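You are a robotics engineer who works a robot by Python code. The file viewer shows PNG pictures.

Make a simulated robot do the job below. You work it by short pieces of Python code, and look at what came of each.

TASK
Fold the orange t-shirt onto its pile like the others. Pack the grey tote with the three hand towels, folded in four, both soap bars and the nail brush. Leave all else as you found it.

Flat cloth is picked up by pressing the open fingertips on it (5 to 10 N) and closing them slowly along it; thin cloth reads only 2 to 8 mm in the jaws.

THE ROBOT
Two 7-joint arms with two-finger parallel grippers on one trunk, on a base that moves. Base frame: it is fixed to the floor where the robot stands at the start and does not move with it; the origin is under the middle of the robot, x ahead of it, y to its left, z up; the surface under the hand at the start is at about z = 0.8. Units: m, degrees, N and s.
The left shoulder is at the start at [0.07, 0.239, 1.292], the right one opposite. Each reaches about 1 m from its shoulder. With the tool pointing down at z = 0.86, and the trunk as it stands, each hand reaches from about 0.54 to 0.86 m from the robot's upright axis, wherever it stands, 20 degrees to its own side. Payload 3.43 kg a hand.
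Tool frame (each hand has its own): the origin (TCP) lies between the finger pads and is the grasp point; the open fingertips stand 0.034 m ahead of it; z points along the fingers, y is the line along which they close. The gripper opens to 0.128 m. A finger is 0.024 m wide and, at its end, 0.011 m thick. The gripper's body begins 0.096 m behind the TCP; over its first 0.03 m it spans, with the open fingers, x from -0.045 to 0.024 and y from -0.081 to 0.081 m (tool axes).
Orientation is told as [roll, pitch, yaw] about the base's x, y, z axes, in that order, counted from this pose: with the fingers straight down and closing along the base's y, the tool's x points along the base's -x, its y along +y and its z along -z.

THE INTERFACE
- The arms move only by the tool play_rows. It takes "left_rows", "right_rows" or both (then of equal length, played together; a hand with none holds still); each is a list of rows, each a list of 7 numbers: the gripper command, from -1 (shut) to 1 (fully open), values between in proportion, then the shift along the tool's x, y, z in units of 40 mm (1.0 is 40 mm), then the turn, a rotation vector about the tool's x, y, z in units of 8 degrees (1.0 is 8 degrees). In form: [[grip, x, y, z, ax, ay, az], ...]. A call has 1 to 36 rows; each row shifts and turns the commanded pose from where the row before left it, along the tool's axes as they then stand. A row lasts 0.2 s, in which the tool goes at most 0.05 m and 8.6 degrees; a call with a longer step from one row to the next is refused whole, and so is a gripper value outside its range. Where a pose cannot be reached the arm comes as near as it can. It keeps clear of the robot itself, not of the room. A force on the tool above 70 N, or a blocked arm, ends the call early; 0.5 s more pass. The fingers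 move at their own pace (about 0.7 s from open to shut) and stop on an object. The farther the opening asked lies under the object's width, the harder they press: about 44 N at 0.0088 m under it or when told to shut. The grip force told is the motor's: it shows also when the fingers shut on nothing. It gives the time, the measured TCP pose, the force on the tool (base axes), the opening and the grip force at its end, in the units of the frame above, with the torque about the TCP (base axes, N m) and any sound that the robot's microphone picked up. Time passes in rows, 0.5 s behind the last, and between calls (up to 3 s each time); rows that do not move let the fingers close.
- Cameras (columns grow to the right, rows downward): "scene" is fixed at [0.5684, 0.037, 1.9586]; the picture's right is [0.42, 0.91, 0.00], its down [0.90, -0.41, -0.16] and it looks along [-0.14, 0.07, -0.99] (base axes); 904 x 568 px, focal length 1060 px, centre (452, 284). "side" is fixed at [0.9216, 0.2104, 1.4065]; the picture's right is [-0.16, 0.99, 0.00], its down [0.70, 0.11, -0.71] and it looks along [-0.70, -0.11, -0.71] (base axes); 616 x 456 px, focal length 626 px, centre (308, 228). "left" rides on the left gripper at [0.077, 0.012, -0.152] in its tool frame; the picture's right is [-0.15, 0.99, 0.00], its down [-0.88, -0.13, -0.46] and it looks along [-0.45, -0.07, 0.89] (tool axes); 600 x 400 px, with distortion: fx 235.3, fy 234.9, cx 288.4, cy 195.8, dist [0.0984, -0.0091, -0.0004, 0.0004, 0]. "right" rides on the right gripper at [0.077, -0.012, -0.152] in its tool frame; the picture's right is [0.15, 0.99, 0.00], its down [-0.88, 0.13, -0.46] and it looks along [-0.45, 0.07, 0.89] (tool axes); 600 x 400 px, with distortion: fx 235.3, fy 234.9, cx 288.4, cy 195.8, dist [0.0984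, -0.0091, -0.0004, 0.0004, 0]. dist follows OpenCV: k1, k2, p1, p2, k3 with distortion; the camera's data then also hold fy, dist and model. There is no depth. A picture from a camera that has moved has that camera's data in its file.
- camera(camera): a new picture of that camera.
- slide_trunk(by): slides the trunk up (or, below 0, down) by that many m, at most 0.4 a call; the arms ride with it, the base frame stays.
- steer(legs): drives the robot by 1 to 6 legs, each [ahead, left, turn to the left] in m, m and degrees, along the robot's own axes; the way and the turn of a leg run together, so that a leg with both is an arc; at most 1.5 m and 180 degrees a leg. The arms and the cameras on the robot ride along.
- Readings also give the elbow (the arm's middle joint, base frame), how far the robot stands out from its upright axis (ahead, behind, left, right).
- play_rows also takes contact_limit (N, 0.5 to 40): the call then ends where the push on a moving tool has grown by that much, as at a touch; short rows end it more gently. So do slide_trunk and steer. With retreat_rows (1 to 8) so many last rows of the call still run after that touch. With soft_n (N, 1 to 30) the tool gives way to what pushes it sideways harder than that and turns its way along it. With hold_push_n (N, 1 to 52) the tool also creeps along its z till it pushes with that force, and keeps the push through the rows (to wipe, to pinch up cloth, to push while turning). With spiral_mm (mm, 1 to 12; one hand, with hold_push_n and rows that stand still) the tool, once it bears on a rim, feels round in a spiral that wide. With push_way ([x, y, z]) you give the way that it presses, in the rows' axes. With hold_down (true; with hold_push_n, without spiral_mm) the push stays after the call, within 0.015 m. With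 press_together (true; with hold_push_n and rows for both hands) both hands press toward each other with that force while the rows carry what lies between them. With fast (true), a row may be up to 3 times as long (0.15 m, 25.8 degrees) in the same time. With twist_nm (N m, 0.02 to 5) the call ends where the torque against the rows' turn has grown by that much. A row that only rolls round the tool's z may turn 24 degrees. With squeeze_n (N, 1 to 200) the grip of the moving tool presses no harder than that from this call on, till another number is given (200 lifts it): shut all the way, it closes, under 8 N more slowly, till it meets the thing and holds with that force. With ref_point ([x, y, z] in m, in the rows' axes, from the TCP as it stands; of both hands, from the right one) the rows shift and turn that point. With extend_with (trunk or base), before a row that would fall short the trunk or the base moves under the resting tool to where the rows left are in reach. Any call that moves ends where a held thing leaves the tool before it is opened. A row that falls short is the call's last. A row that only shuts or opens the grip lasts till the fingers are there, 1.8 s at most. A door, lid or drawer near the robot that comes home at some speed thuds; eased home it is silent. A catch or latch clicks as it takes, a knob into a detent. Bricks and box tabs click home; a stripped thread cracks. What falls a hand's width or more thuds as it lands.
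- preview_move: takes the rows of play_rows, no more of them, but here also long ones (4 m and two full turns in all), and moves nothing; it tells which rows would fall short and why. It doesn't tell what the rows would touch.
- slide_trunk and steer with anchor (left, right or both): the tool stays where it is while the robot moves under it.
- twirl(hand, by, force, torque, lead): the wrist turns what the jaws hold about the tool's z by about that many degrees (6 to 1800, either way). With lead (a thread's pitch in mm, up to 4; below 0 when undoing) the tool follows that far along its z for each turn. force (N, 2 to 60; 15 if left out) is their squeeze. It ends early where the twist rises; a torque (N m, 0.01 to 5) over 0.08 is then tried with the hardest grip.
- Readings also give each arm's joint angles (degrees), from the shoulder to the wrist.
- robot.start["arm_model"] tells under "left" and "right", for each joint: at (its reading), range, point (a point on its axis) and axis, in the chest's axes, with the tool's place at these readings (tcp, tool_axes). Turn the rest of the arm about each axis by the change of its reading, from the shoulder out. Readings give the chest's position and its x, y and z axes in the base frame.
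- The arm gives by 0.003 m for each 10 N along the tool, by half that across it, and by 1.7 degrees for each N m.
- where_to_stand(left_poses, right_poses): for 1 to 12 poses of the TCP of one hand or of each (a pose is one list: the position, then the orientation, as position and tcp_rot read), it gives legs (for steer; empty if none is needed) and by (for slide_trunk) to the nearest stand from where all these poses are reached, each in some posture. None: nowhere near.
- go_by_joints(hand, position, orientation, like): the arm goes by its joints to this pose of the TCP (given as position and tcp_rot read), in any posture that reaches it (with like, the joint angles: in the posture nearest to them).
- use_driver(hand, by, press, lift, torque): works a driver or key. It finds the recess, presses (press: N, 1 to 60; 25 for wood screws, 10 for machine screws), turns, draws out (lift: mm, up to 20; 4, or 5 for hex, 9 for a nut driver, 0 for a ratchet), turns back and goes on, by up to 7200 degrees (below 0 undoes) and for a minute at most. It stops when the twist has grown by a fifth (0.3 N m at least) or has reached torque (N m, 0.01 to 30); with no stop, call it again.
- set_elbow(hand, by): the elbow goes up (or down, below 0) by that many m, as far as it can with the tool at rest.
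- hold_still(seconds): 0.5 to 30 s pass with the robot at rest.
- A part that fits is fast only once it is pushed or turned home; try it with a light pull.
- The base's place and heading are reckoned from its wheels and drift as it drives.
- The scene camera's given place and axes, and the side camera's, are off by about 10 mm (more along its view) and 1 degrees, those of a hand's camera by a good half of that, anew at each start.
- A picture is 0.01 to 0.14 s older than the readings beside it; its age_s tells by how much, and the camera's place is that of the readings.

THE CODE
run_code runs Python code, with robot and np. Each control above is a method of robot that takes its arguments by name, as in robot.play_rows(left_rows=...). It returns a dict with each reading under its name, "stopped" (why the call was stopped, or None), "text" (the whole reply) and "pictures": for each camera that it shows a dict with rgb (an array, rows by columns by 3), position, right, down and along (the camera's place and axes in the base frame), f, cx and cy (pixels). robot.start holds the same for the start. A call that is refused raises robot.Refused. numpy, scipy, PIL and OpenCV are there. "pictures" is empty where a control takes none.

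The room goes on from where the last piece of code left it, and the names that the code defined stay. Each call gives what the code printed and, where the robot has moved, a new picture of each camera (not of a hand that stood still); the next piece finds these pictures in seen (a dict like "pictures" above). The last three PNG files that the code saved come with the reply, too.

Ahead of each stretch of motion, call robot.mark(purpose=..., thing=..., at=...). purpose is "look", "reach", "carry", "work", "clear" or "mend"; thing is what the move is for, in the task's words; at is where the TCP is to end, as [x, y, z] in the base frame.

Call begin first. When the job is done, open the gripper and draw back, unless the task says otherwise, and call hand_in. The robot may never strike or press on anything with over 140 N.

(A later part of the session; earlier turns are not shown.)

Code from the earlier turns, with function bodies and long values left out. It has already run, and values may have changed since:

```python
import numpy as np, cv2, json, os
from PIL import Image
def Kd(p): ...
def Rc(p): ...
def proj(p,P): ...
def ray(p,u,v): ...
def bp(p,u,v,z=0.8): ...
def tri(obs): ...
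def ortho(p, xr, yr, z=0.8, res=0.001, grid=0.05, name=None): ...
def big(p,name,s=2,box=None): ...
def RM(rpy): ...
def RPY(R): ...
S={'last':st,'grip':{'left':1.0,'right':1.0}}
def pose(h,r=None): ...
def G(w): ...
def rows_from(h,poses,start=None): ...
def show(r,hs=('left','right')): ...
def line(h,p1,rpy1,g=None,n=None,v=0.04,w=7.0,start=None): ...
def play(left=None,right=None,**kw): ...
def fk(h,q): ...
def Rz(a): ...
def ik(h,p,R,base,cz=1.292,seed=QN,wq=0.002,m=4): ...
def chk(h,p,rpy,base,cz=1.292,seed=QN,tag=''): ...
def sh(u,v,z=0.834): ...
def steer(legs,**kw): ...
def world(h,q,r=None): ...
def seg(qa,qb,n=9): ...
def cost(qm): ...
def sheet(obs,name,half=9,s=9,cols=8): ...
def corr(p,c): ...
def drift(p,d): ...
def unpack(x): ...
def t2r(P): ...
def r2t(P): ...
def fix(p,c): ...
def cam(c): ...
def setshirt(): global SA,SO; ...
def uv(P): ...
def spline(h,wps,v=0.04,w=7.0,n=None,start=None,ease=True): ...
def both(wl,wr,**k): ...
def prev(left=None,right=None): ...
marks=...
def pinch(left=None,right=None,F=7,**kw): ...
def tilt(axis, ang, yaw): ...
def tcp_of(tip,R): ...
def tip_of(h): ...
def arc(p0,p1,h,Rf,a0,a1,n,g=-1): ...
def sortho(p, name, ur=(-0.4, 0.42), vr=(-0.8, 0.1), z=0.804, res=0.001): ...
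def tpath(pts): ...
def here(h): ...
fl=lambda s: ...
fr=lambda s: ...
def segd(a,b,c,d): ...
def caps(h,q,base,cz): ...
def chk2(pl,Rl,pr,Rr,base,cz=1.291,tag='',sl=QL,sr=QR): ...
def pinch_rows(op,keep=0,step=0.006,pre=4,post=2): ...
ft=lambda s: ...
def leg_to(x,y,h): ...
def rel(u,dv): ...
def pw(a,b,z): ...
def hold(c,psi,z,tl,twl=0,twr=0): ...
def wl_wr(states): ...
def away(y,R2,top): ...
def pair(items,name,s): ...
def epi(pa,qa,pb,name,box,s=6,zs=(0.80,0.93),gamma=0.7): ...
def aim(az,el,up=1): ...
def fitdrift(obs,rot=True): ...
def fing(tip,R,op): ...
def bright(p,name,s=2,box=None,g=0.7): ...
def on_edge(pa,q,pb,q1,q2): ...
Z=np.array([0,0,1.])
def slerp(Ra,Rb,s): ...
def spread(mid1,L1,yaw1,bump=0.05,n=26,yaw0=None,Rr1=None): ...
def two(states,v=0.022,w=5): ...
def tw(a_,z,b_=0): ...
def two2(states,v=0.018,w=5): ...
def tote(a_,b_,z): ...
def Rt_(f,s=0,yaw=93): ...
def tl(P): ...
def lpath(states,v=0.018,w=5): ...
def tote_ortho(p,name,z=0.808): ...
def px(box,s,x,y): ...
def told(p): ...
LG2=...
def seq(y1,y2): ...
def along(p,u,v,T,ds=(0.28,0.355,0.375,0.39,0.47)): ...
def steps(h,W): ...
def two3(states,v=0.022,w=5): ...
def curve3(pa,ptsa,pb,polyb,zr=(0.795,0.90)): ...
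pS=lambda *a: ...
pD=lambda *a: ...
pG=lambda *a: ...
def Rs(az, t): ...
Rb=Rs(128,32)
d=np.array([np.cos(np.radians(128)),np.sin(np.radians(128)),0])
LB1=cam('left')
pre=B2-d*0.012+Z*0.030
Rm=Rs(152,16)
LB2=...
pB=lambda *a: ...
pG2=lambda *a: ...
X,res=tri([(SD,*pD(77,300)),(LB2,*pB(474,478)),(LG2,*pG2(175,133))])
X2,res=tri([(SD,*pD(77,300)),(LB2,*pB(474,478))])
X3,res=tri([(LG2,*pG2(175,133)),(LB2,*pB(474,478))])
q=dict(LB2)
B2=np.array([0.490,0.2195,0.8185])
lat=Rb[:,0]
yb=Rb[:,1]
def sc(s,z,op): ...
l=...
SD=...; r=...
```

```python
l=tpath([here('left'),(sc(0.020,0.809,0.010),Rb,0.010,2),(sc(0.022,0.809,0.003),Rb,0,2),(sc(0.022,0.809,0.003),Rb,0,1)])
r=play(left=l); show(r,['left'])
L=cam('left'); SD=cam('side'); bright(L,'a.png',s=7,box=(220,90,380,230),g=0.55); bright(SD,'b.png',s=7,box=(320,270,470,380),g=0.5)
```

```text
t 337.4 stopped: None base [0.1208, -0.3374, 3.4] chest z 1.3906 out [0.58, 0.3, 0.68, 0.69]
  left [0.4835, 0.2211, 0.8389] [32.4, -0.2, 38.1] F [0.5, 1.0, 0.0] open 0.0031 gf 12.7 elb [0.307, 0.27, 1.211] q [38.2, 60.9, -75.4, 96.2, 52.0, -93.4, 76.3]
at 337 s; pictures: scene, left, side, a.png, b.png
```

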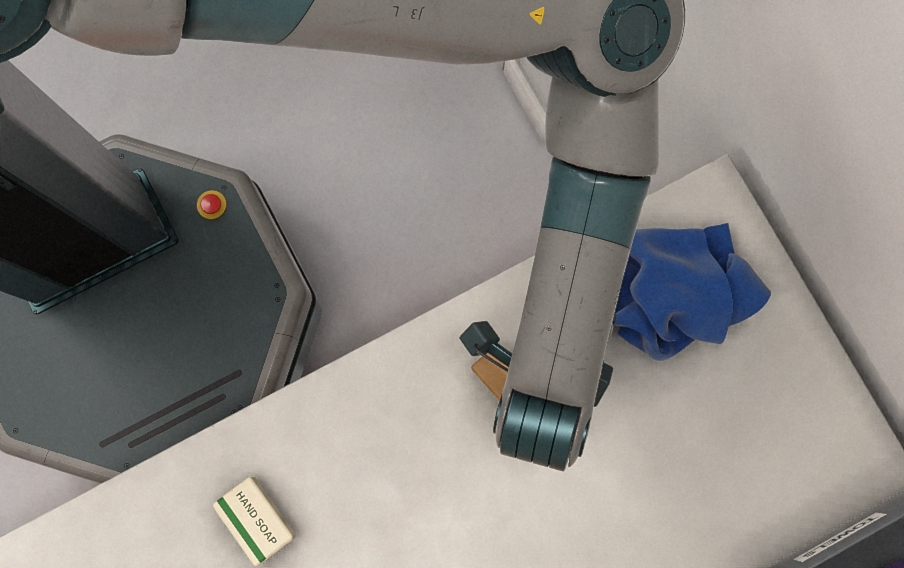

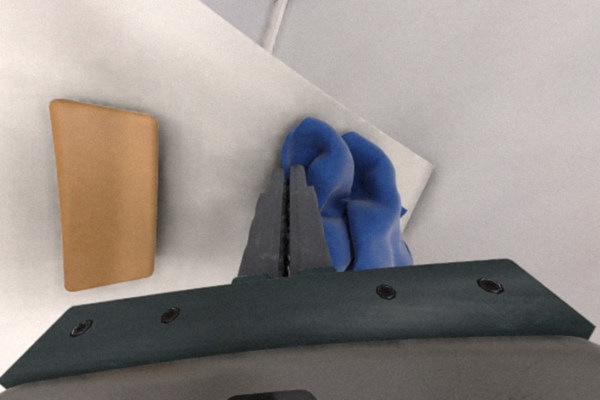

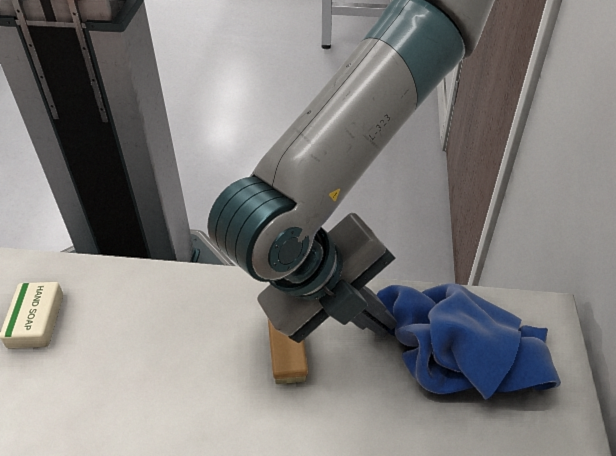

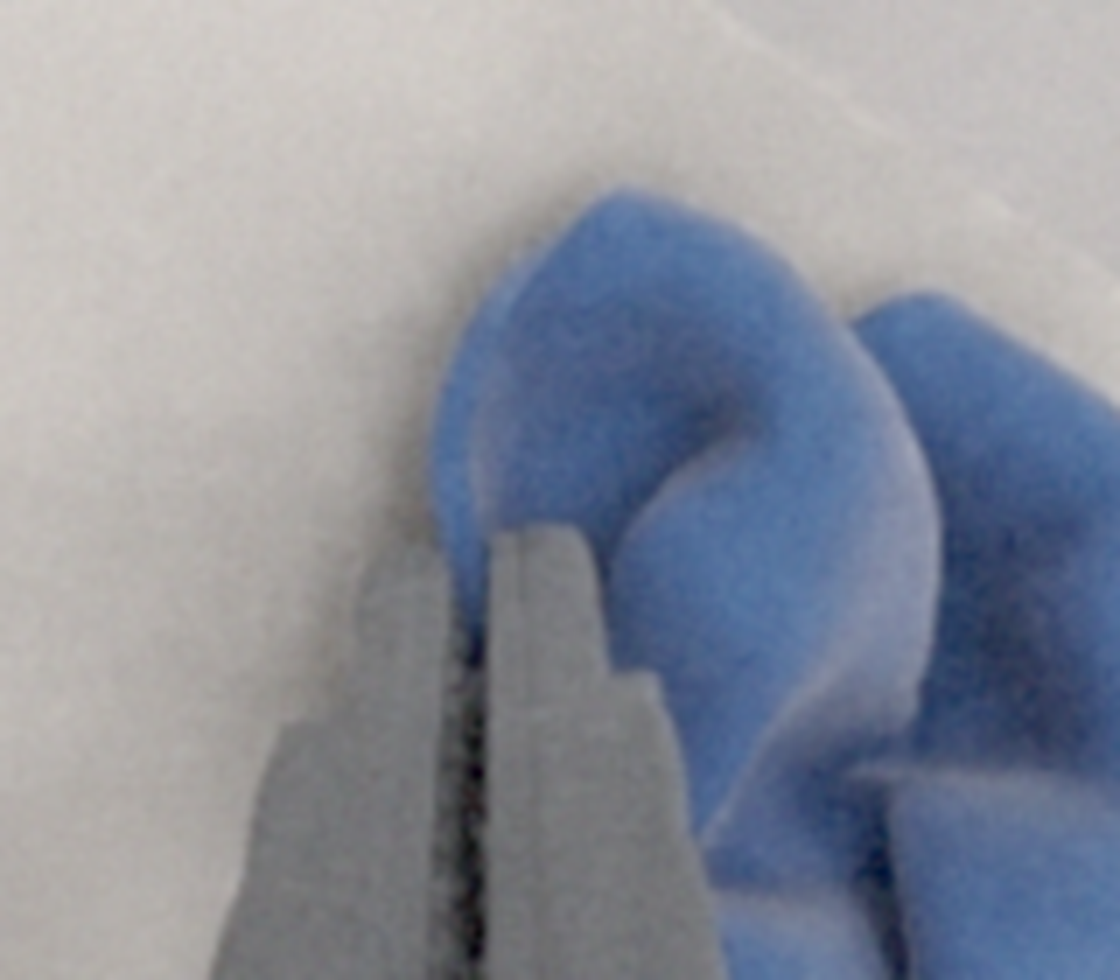

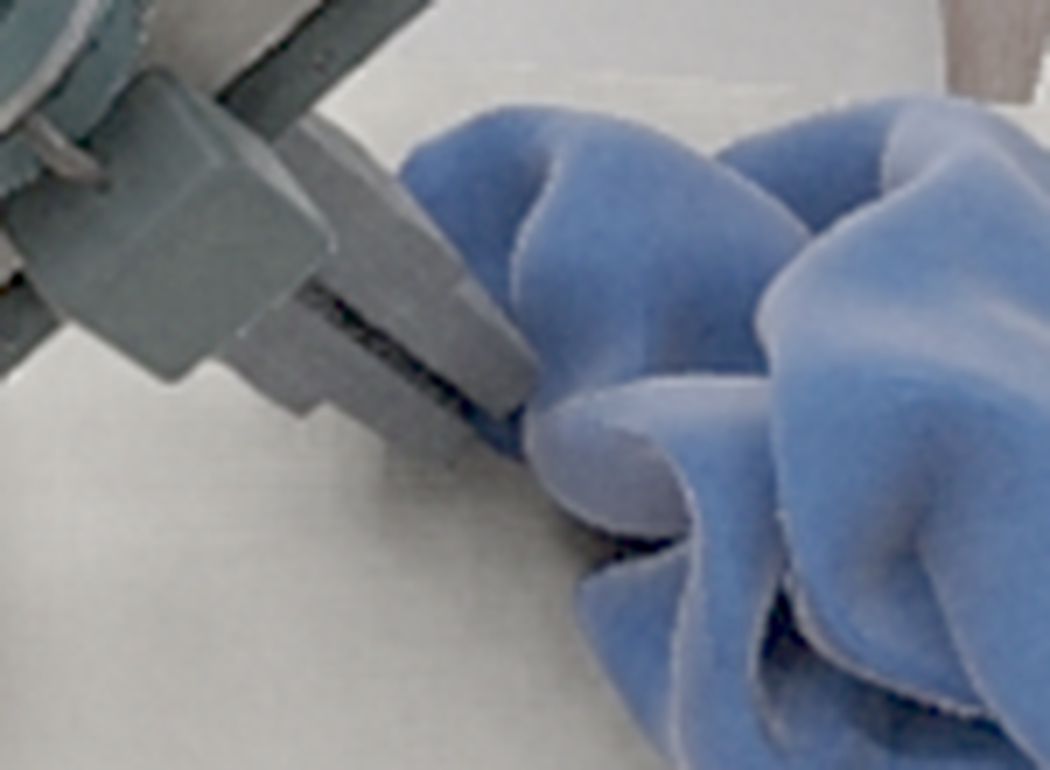

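```python
print(S['grip'])
t0=tip_of('left'); Rh=Rt_(0,-10,35); th=np.array([0.555,-0.01,1.37])
robot.mark(purpose="work", thing="blue hand towel", at=[float(v) for v in tcp_of(th,Rh)])
W=[(t0+np.array([0.004,-0.004,0.035]),Rs(128,28)),((0.505,0.245,0.98),Rt_(2,8,37)),((0.535,0.225,1.18),Rt_(10,-8,36)),((0.555,0.15,1.335),Rt_(10,-14,35)),(th,Rh)]
l=spline('left',[(tcp_of(np.array(P),R),R,None) for P,R in W],v=0.028,w=6)
l=[(pose('left')[0],pose('left')[1],-1)]+l
Rw=aim(68,15); tw_=np.array([0.50,-0.29,1.02])
rr=spline('right',[(tcp_of(tw_,Rw),Rw,0.055)],n=len(l))
print(len(l),l[3][2])
if prev(left=l,right=rr):
    r=play(left=l,right=rr); show(r,['left','right'])
    r=robot.hold_still(seconds=1.5); S['last']=r
    L=cam('left'); Rr=cam('right'); SD=cam('side')
    bright(SD,'a.png',s=4,box=(0,0,240,320),g=0.5)
    bright(Rr,'b.png',s=6,box=(180,0,380,170),g=0.5)
    bright(L,'c.png',s=7,box=(225,90,370,230),g=0.55)
```

```text
{'left': -1, 'right': -0.0625}
30 -1.0
every row is in reach
t 344.0 stopped: None base [0.1208, -0.3375, 3.4] chest z 1.3904 out [0.51, 0.3, 0.68, 0.59]
  left [0.5523, -0.0, 1.4041] [-8.9, 5.2, 34.7] F [0.3, 0.0, -0.1] open 0.0029 gf 12.0 elb [0.37, 0.277, 1.469] q [107.1, 61.7, -69.0, 116.1, 120.1, -108.3, 96.1]
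  right [0.4873, -0.3209, 1.0285] [0.2, 75.0, -111.7] F [-0.2, 3.1, 3.4] open 0.0547 gf 0.1 elb [0.258, -0.838, 1.056] q [3.9, 41.6, -52.1, 135.0, -151.1, 25.8, -1.1]
at 346 s; pictures: scene, right, left, side, a.png, b.png, c.png
```

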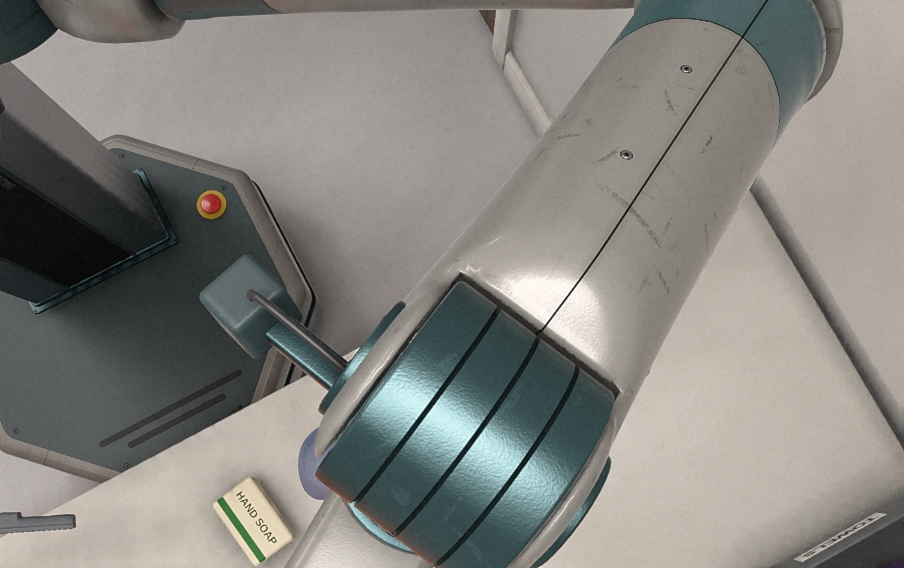

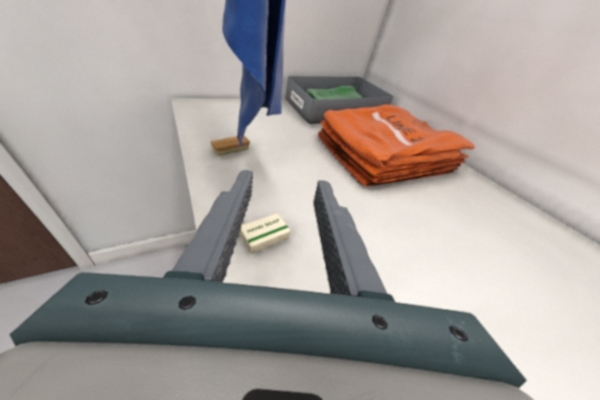

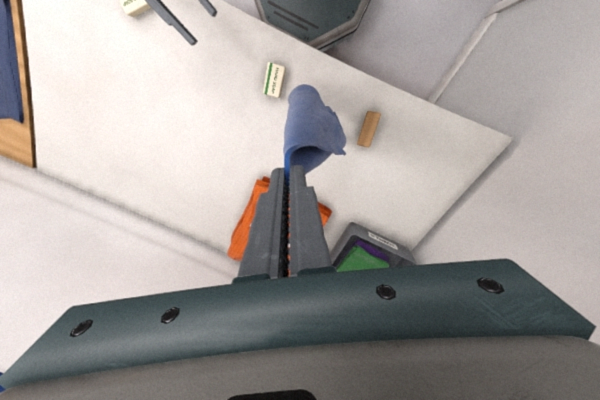

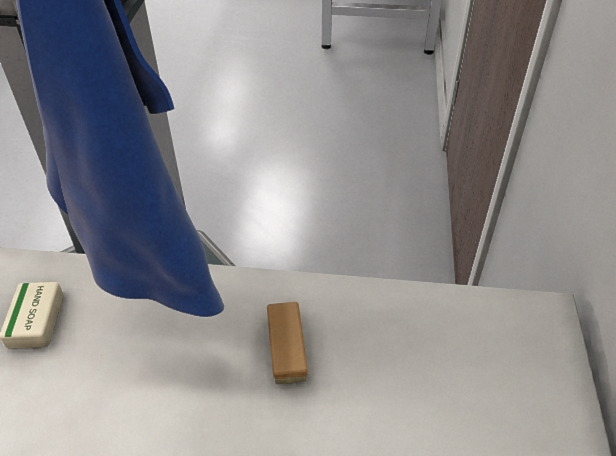

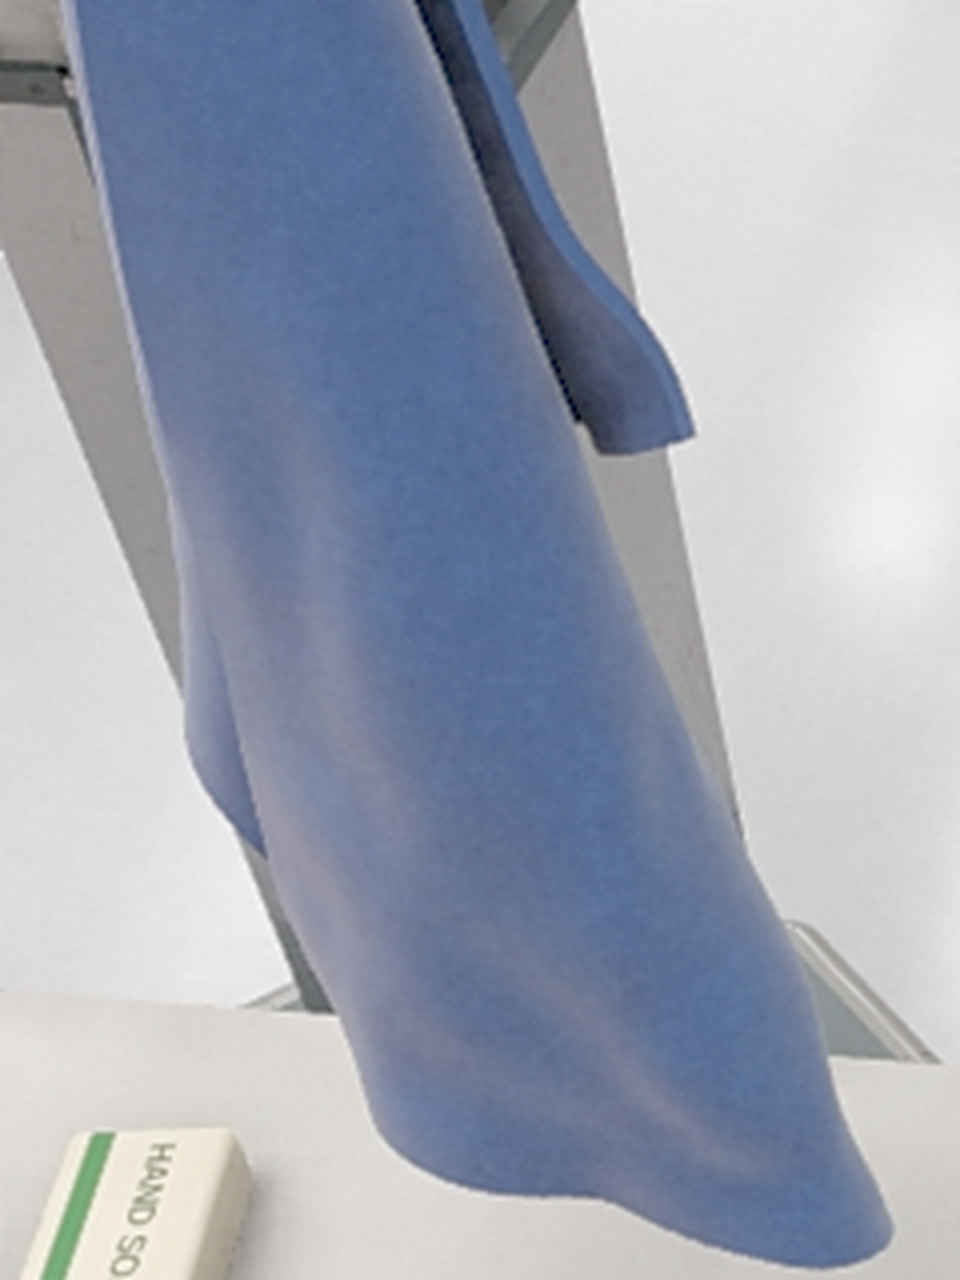

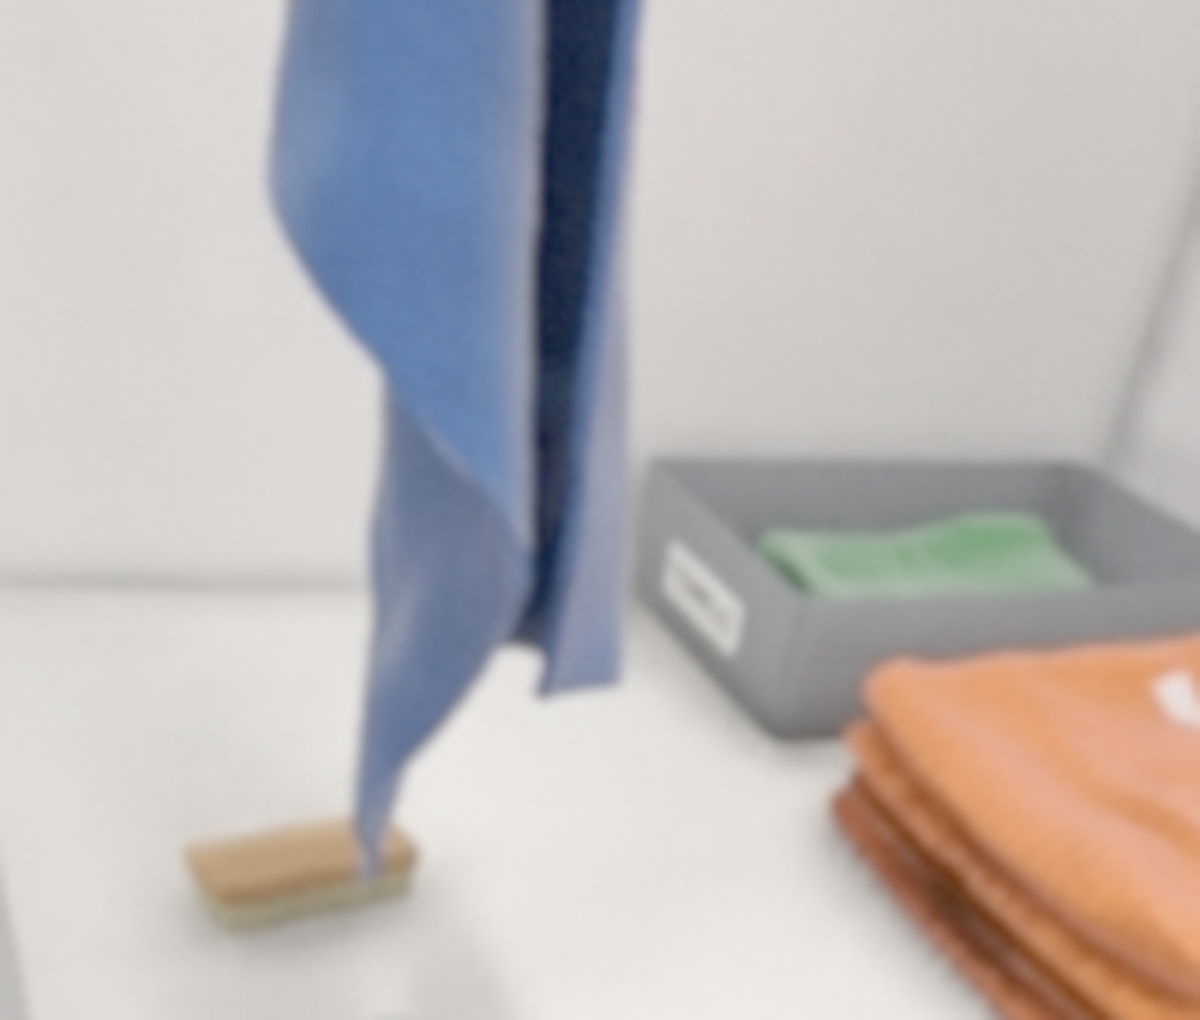

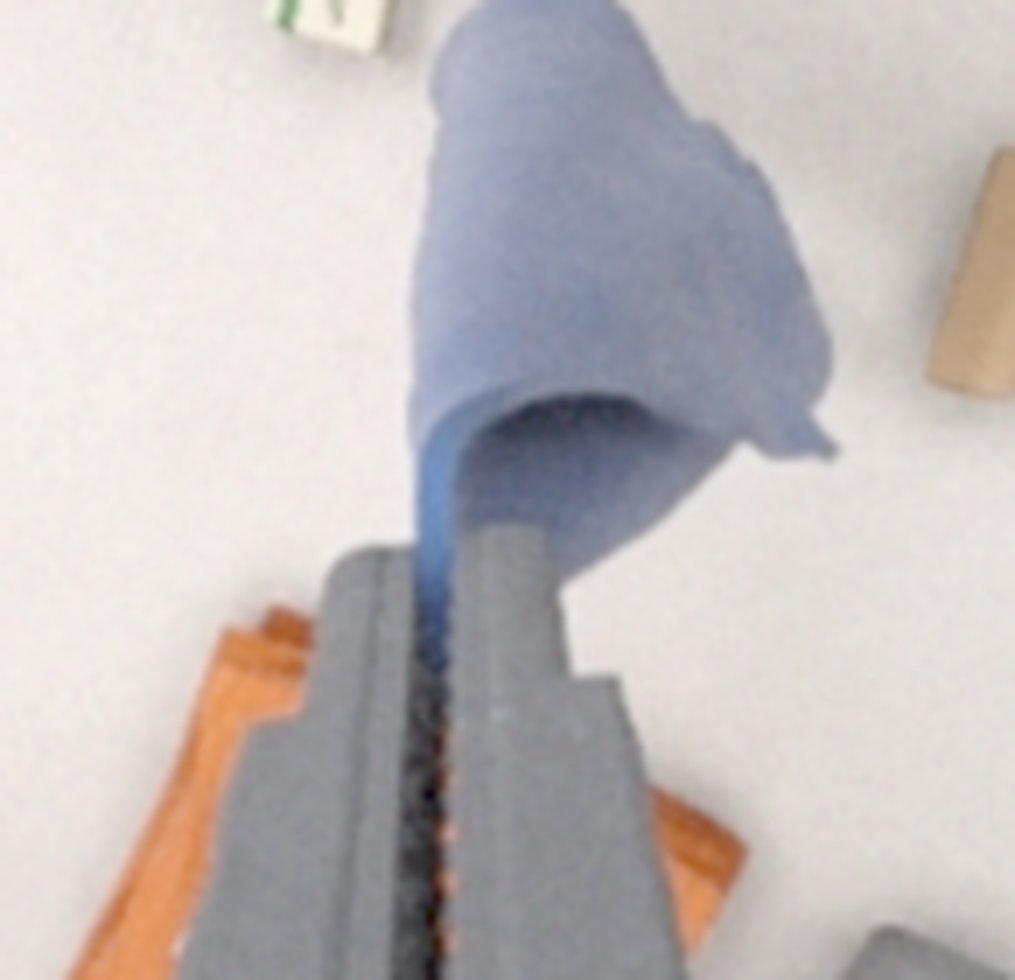

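```python
T=tip_of('left'); print(T)
X,res=tri([(SD,*px((0,0),4,692,437)),(L,*px((225,90),7,835,455))]); print('upper corner',X,res,np.linalg.norm(X-T))
print('D by right ray'); along(Rr,*px((180,0),6,540,695),T,ds=(0.36,0.375,0.39,0.40))
print('lowest'); along(Rr,*px((180,0),6,370,880),T,ds=(0.46,0.47,0.48,0.49))
L=cam('left'); Rr2=cam('right'); SD2=cam('side')
bright(SD2,'a.png',s=4,box=(0,0,240,320),g=0.5)
bright(Rr2,'b.png',s=6,box=(180,0,380,170),g=0.5)
```

```text
[ 0.5529 -0.0062  1.3709]
upper corner [0.5541 0.0586 1.1458] [0.0010827001006408026, 0.0010827001006407867] 0.23416490776387083
D by right ray
0.39 [ 0.5   -0.239  1.062] r 0.239 az -103
0.39 [ 0.553 -0.078  0.988] r 0.072 az -90
0.4 [ 0.489 -0.27   1.077] r 0.272 az -104
0.4 [ 0.564 -0.047  0.973] r 0.042 az -75
lowest
0.46 [ 0.513 -0.048  0.915] r 0.058 az -134
0.47 [ 0.517 -0.029  0.903] r 0.042 az -148
0.48 [ 0.52  -0.011  0.892] r 0.033 az -171
0.49 [0.524 0.005 0.882] r 0.031 az 159
at 349 s; pictures: a.png, b.png
```

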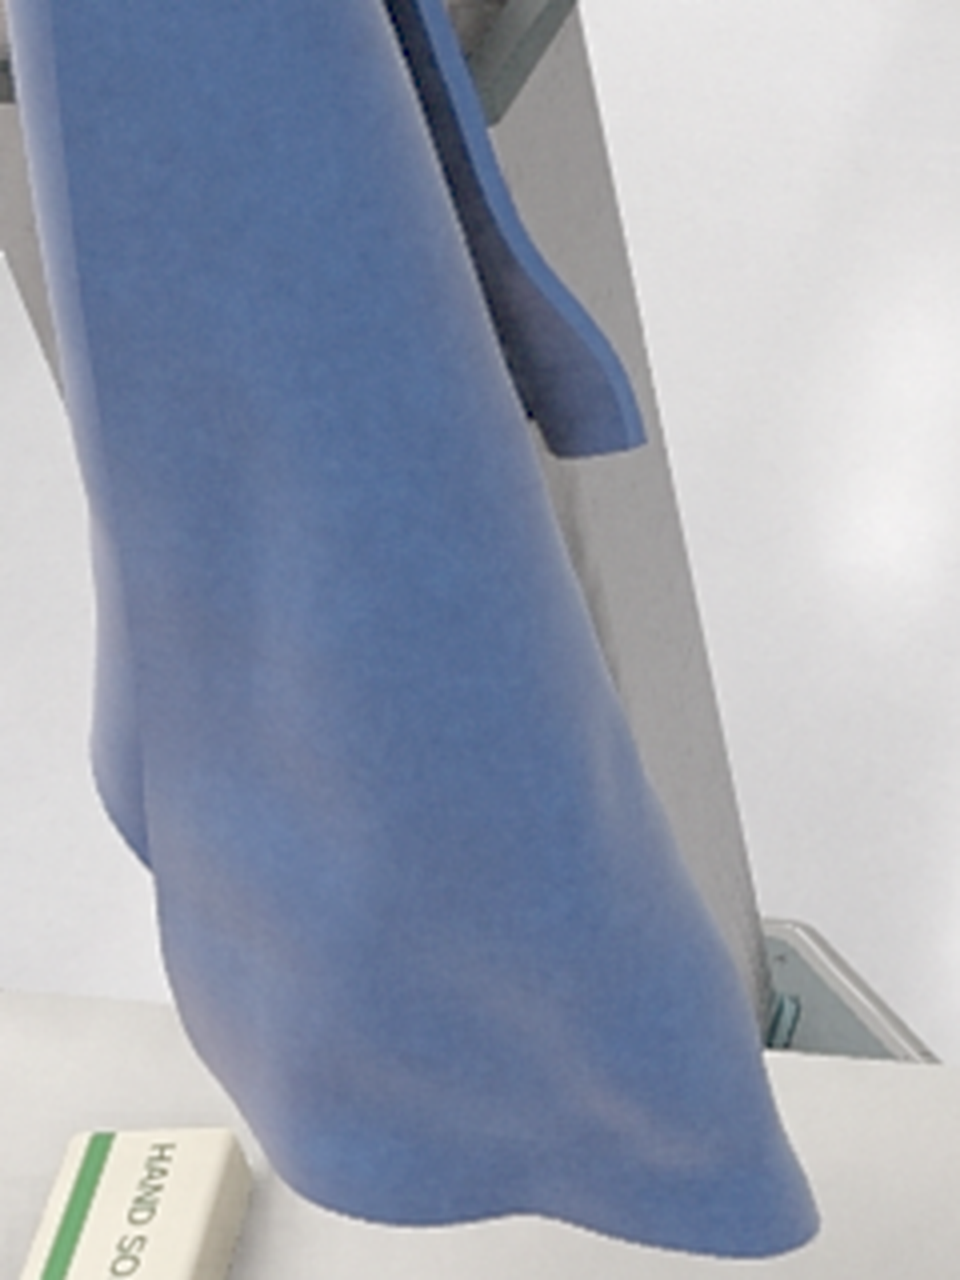

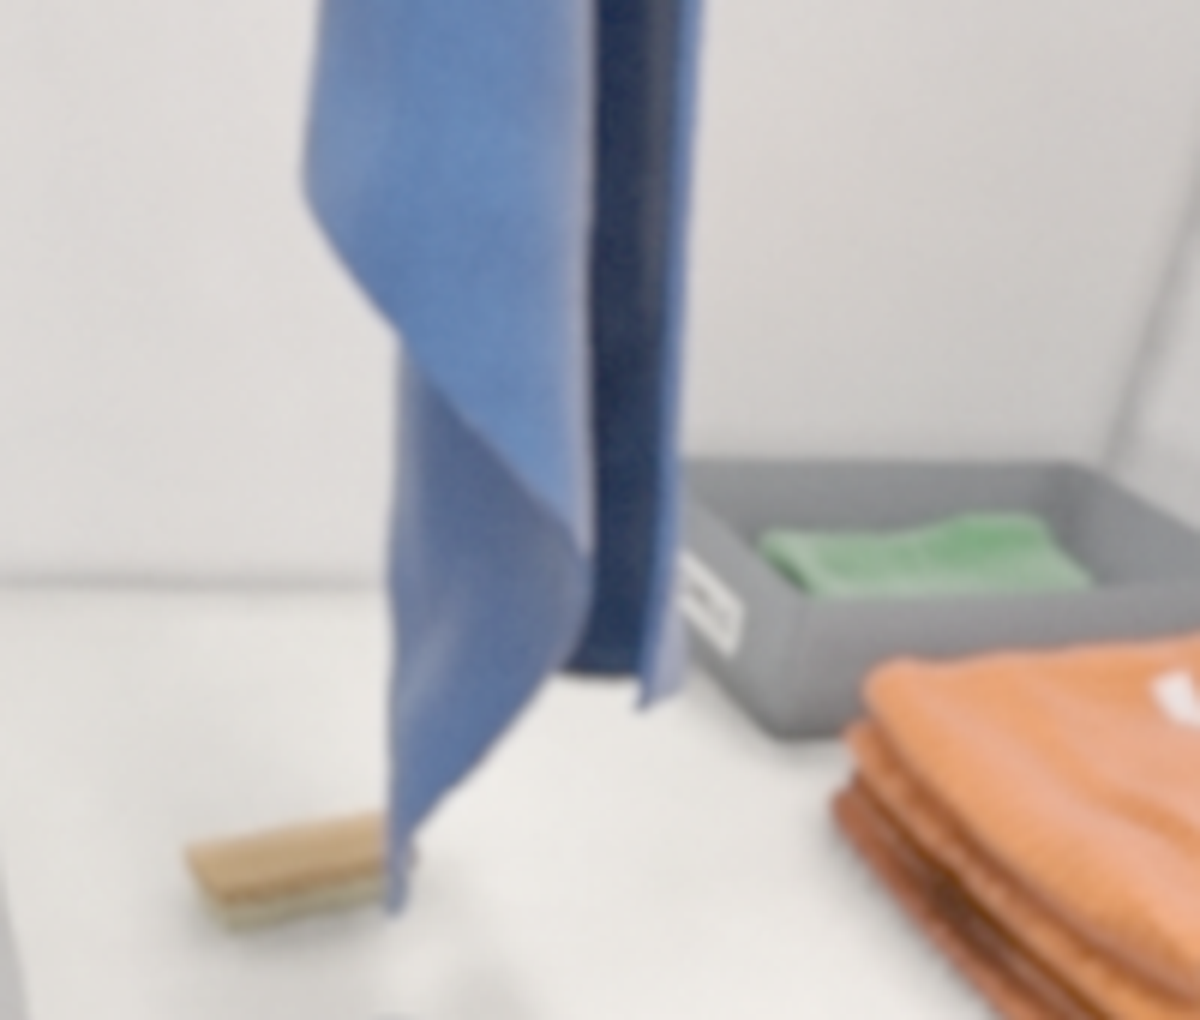

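```python
Rh2=Rz(-15)@Rh; Ra=aim(66,8); ta=np.array([0.528,-0.145,0.985])
robot.mark(purpose="reach", thing="blue hand towel", at=[float(v) for v in tcp_of(ta,Ra)])
l=spline('left',[(tcp_of(th,Rh2),Rh2,None)],n=12)
rr=spline('right',[(tcp_of(ta,Ra),Ra,0.04)],n=12)
if prev(left=l,right=rr):
    r=play(left=l,right=rr); show(r,['left','right'])
    ims=[];im2=[];PP=[]
    for i in range(5):
        r=robot.hold_still(seconds=0.5); S['last']=r
        SD=cam('side'); Rr=cam('right'); PP.append((SD,Rr))
        ims.append(np.clip(255*(SD['rgb'][30:330,0:200]/255.)**0.55,0,255).astype(np.uint8)); im2.append(np.clip(255*(Rr['rgb'][0:300,180:380]/255.)**0.55,0,255).astype(np.uint8))
    Image.fromarray(np.vstack([np.hstack(ims),np.hstack(im2)])).resize((1500,900),Image.BICUBIC).save('a.png')
```

```text
every row is in reach
t 352.8 stopped: None base [0.1208, -0.3374, 3.4] chest z 1.391 out [0.52, 0.3, 0.68, 0.41]
  left [0.5558, -0.0052, 1.4035] [-8.6, 5.5, 19.5] F [0.0, -0.4, -0.8] open 0.0029 gf 12.0 elb [0.377, 0.27, 1.482] q [110.0, 60.2, -74.0, 114.1, 122.1, -107.9, 80.5]
  right [0.5149, -0.1773, 0.9891] [-1.0, 82.1, -115.1] F [-0.5, 3.4, 4.4] open 0.0388 gf 0.1 elb [0.227, -0.667, 0.972] q [0.0, 15.8, -49.5, 116.4, -145.2, 23.8, -23.7]
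at 356 s; pictures: scene, right, left, side, a.png
```

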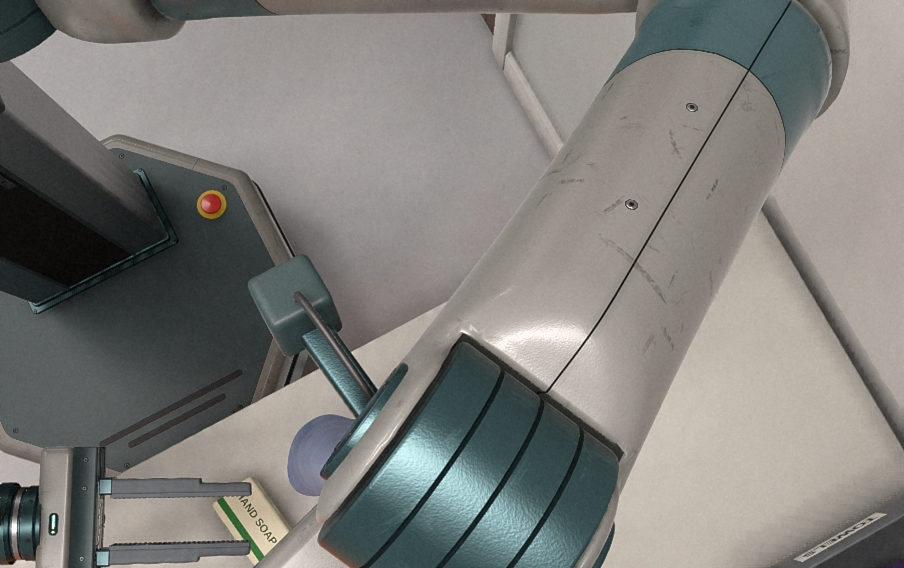

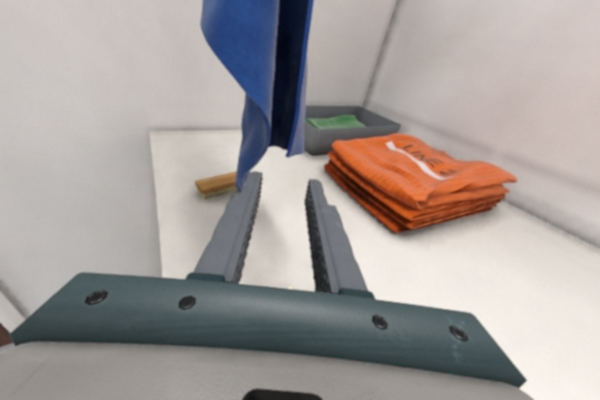

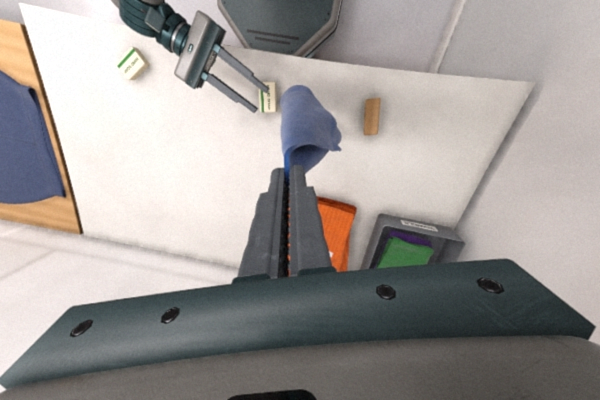

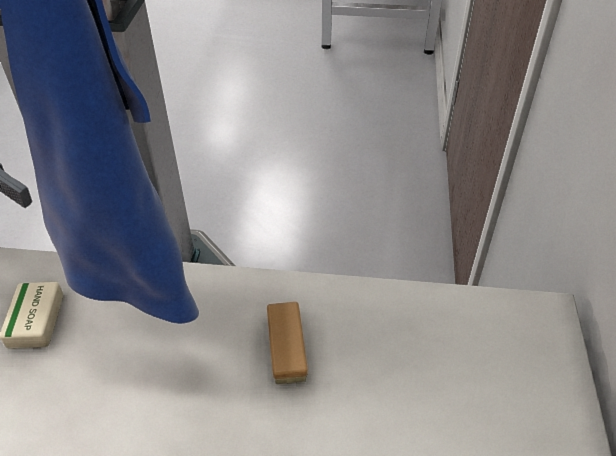

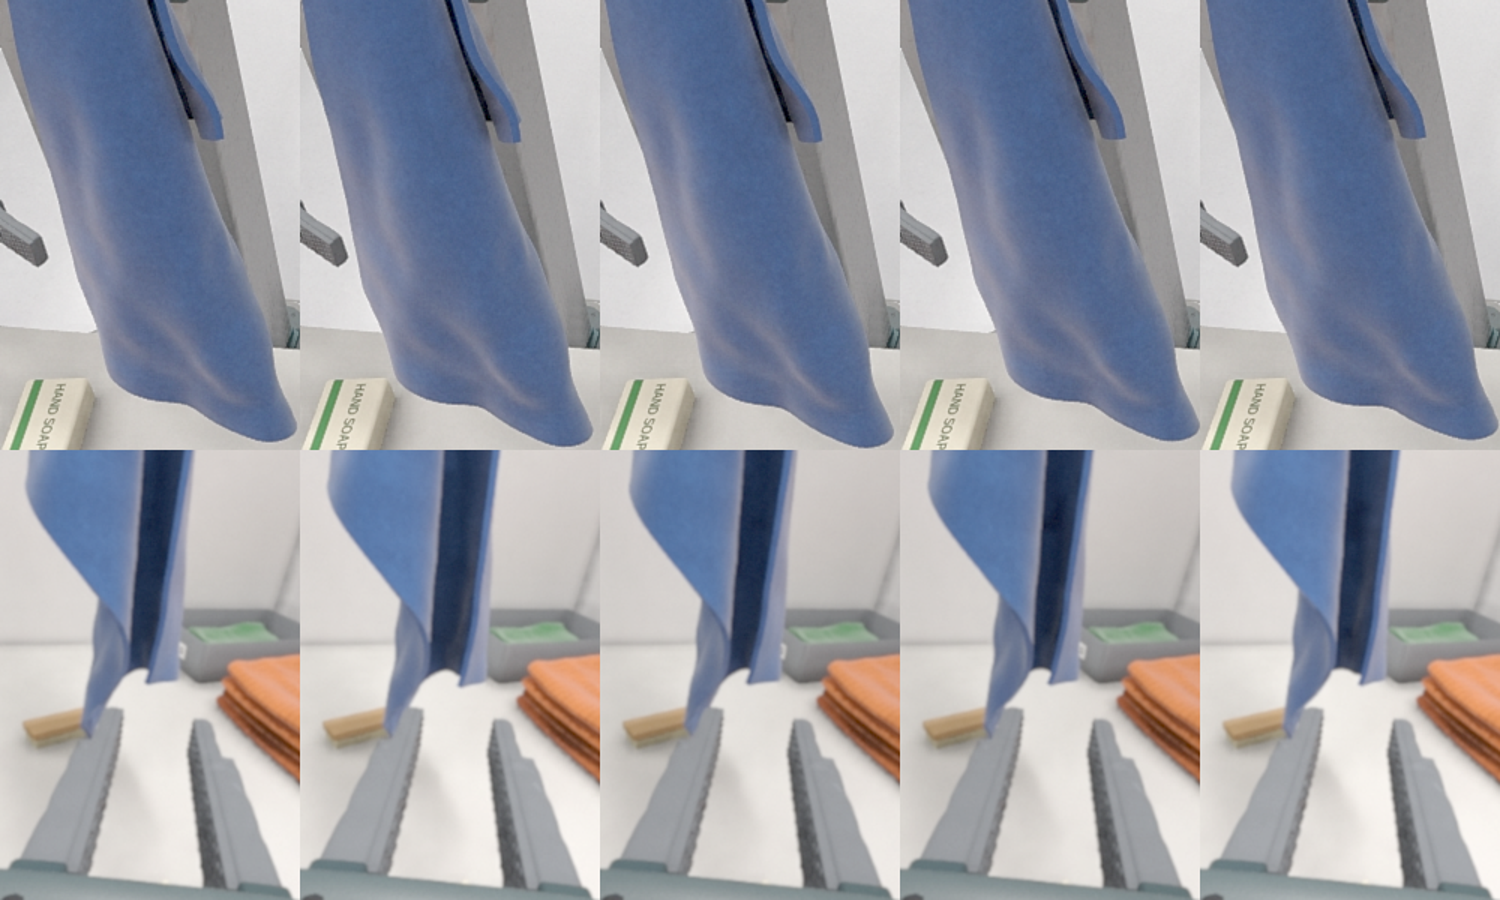

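```python
SD=cam('side'); Rr=cam('right')
bright(SD,'a.png',s=7,box=(30,200,210,330),g=0.5)
bright(Rr,'b.png',s=10,box=(225,80,325,195),g=0.5)
```

```text
at 356 s; pictures: a.png, b.png
```

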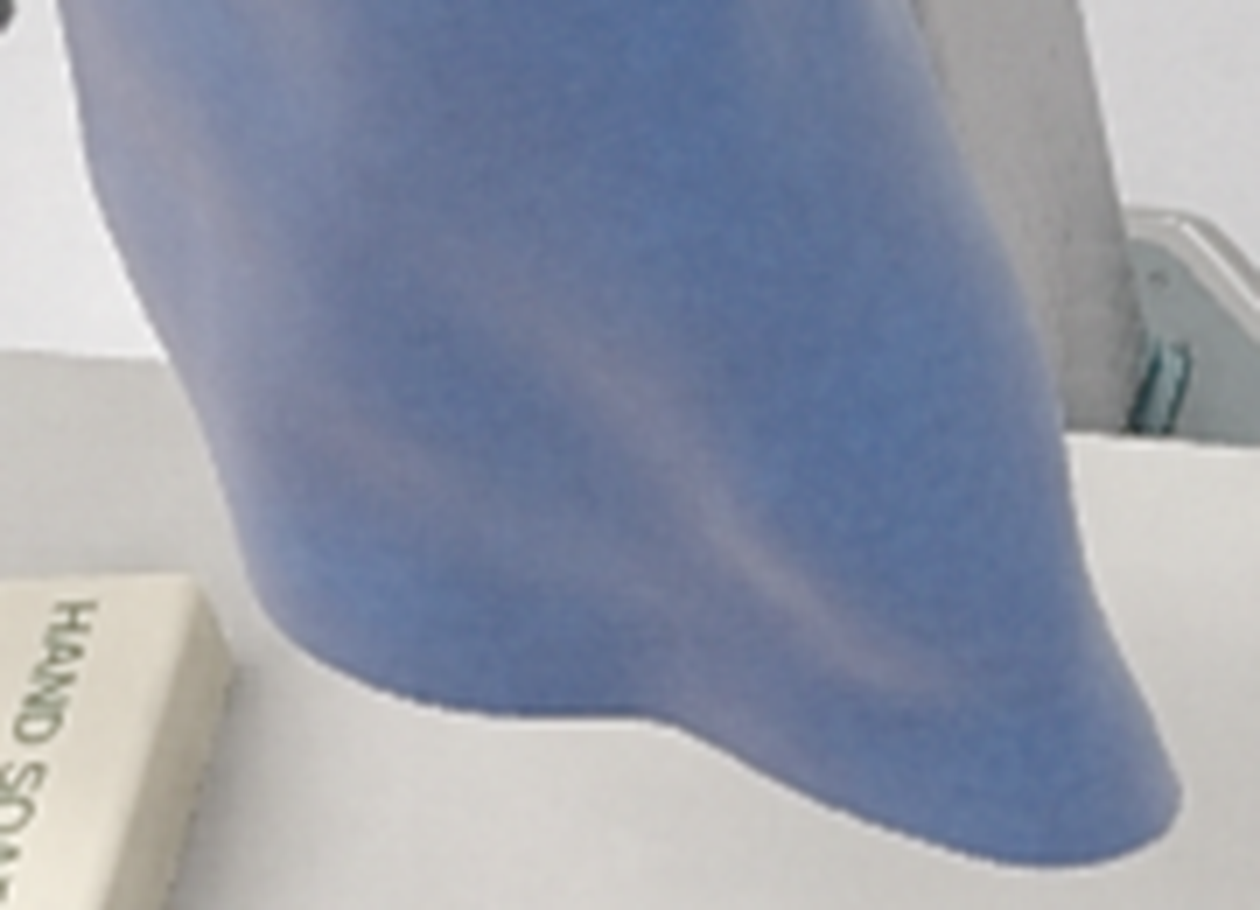

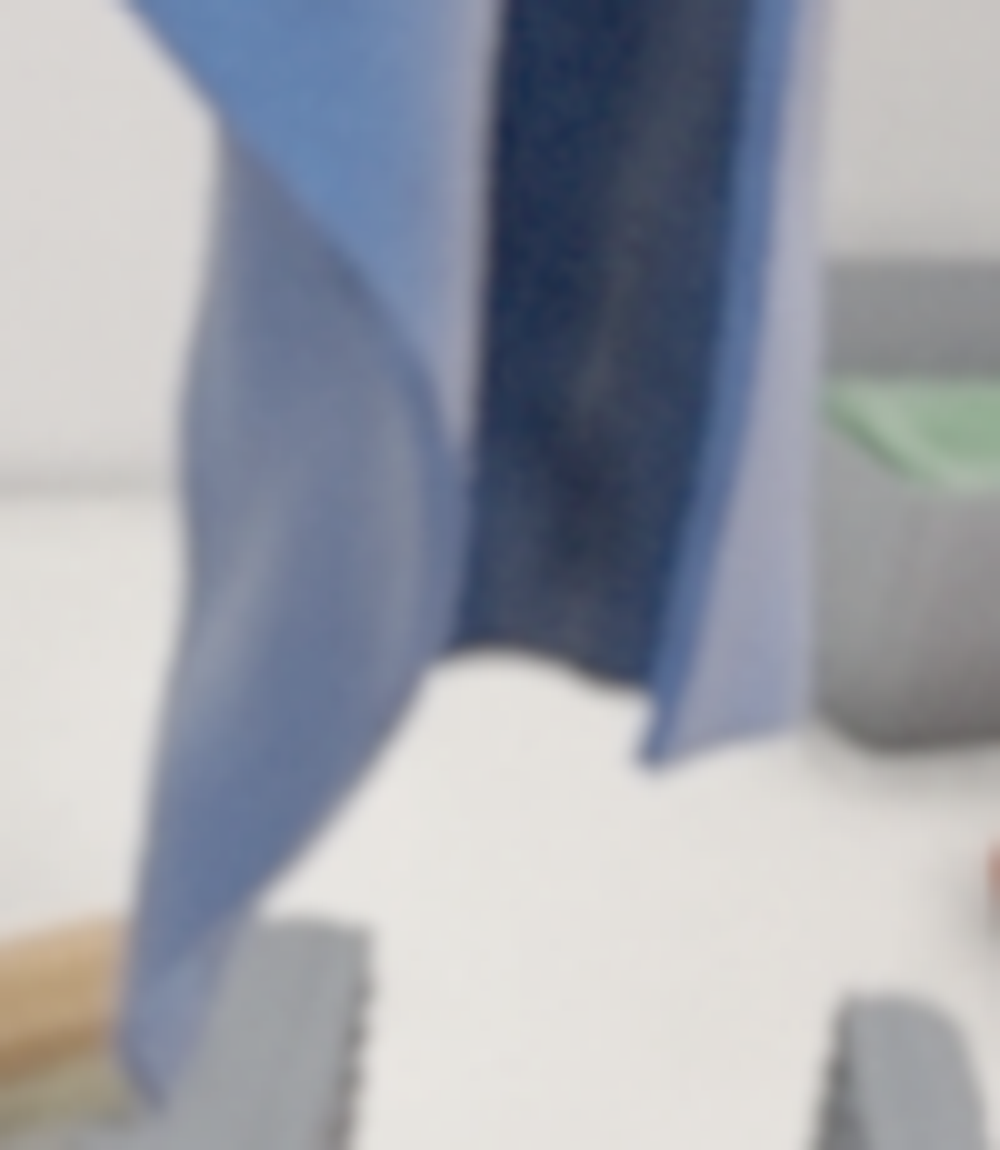

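```python
pR=lambda *a: px((225,80),10,*a); pD2=lambda *a: px((30,200),7,*a)
T=tip_of('left')
E=curve3(Rr,[pR(*a) for a in [(650,770),(690,757),(740,742),(800,728)]],SD,[pD2(*a) for a in [(95,190),(165,360),(215,460),(245,570),(280,628),(350,675),(450,708),(550,717),(650,718)]],zr=(0.93,1.03))
for P in E: print(np.linalg.norm(P-T), proj(SD,P))
along(Rr,*pR(650,770),T,ds=(0.385,0.39,0.395,0.40,0.405))
o=np.array(Rr['position']); rv=ray(Rr,*pR(650,770))
for t in np.arange(0.26,0.34,0.01): P=o+rv*t; print(round(t,2),P.round(3),round(np.linalg.norm(P-T),3),((proj(SD,P)[0]-[30,200])*7).round())
```

```text
[ 0.5652 -0.0802  0.979 ] 0.12
   [ 0.5963 -0.0307  0.9545] 0.23
   [ 0.599  -0.0396  0.961 ] 0.19
   [ 0.6    -0.0531  0.9695] 2.25
0.39729189417988275 [[ 53.7379 252.0503]]
0.4181165783337213 [[ 97.0781 300.9714]]
0.41245979279716566 [[ 84.9459 297.6079]]
0.40533476163201415 [[ 67.9194 290.8084]]
0.385 [ 0.493 -0.222  1.054] r 0.22 az -106
0.385 [ 0.543 -0.124  1.002] r 0.114 az -96
0.39 [ 0.553 -0.103  0.991] r 0.093 az -91
0.395 [ 0.562 -0.087  0.983] r 0.077 az -85
0.4 [ 0.569 -0.073  0.975] r 0.064 az -77
0.405 [ 0.575 -0.061  0.969] r 0.054 az -68
0.26 [ 0.558 -0.095  0.987] 0.392 [ 70. 271.]
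0.27 [ 0.562 -0.087  0.983] 0.395 [123. 322.]
0.28 [ 0.566 -0.079  0.978] 0.398 [175. 373.]
0.29 [ 0.57  -0.071  0.974] 0.401 [228. 424.]
0.3 [ 0.574 -0.063  0.97 ] 0.404 [280. 475.]
0.31 [ 0.578 -0.055  0.965] 0.408 [333. 526.]
0.32 [ 0.582 -0.047  0.961] 0.411 [386. 578.]
0.33 [ 0.586 -0.038  0.957] 0.415 [439. 629.]
0.34 [ 0.59  -0.03   0.953] 0.419 [492. 681.]
at 356 s; pictures: none, as the robot has not moved
```

```python
D=np.array([0.571,-0.069,0.973]); Ra=aim(54,8); zf=Ra[:,2]; nf=np.array([np.sin(np.radians(54)),-np.cos(np.radians(54)),0])
R1=Rr; q1=pR(650,770)
tp=D+Z*0.012+nf*0.006-zf*0.018
rr=spline('right',[(tcp_of(tp,Ra),Ra,0.04)],n=6)
if prev(right=rr):
    r=play(right=rr); show(r,['right'])
    SD=cam('side'); Rr=cam('right')
    bright(SD,'a.png',s=7,box=(0,180,180,330),g=0.5)
    bright(Rr,'b.png',s=8,box=(210,100,350,230),g=0.5)
```

```text
every row is in reach
t 357.7 stopped: None base [0.1208, -0.3375, 3.4] chest z 1.3909 out [0.52, 0.3, 0.68, 0.3]
  right [0.5453, -0.114, 0.992] [0.2, 81.9, -125.8] F [0.0, 3.5, 5.2] open 0.0388 gf 0.0 elb [0.14, -0.508, 0.971] q [-11.1, -6.9, -37.4, 109.9, -153.3, 28.8, -38.2]
at 358 s; pictures: scene, right, side, a.png, b.png
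```

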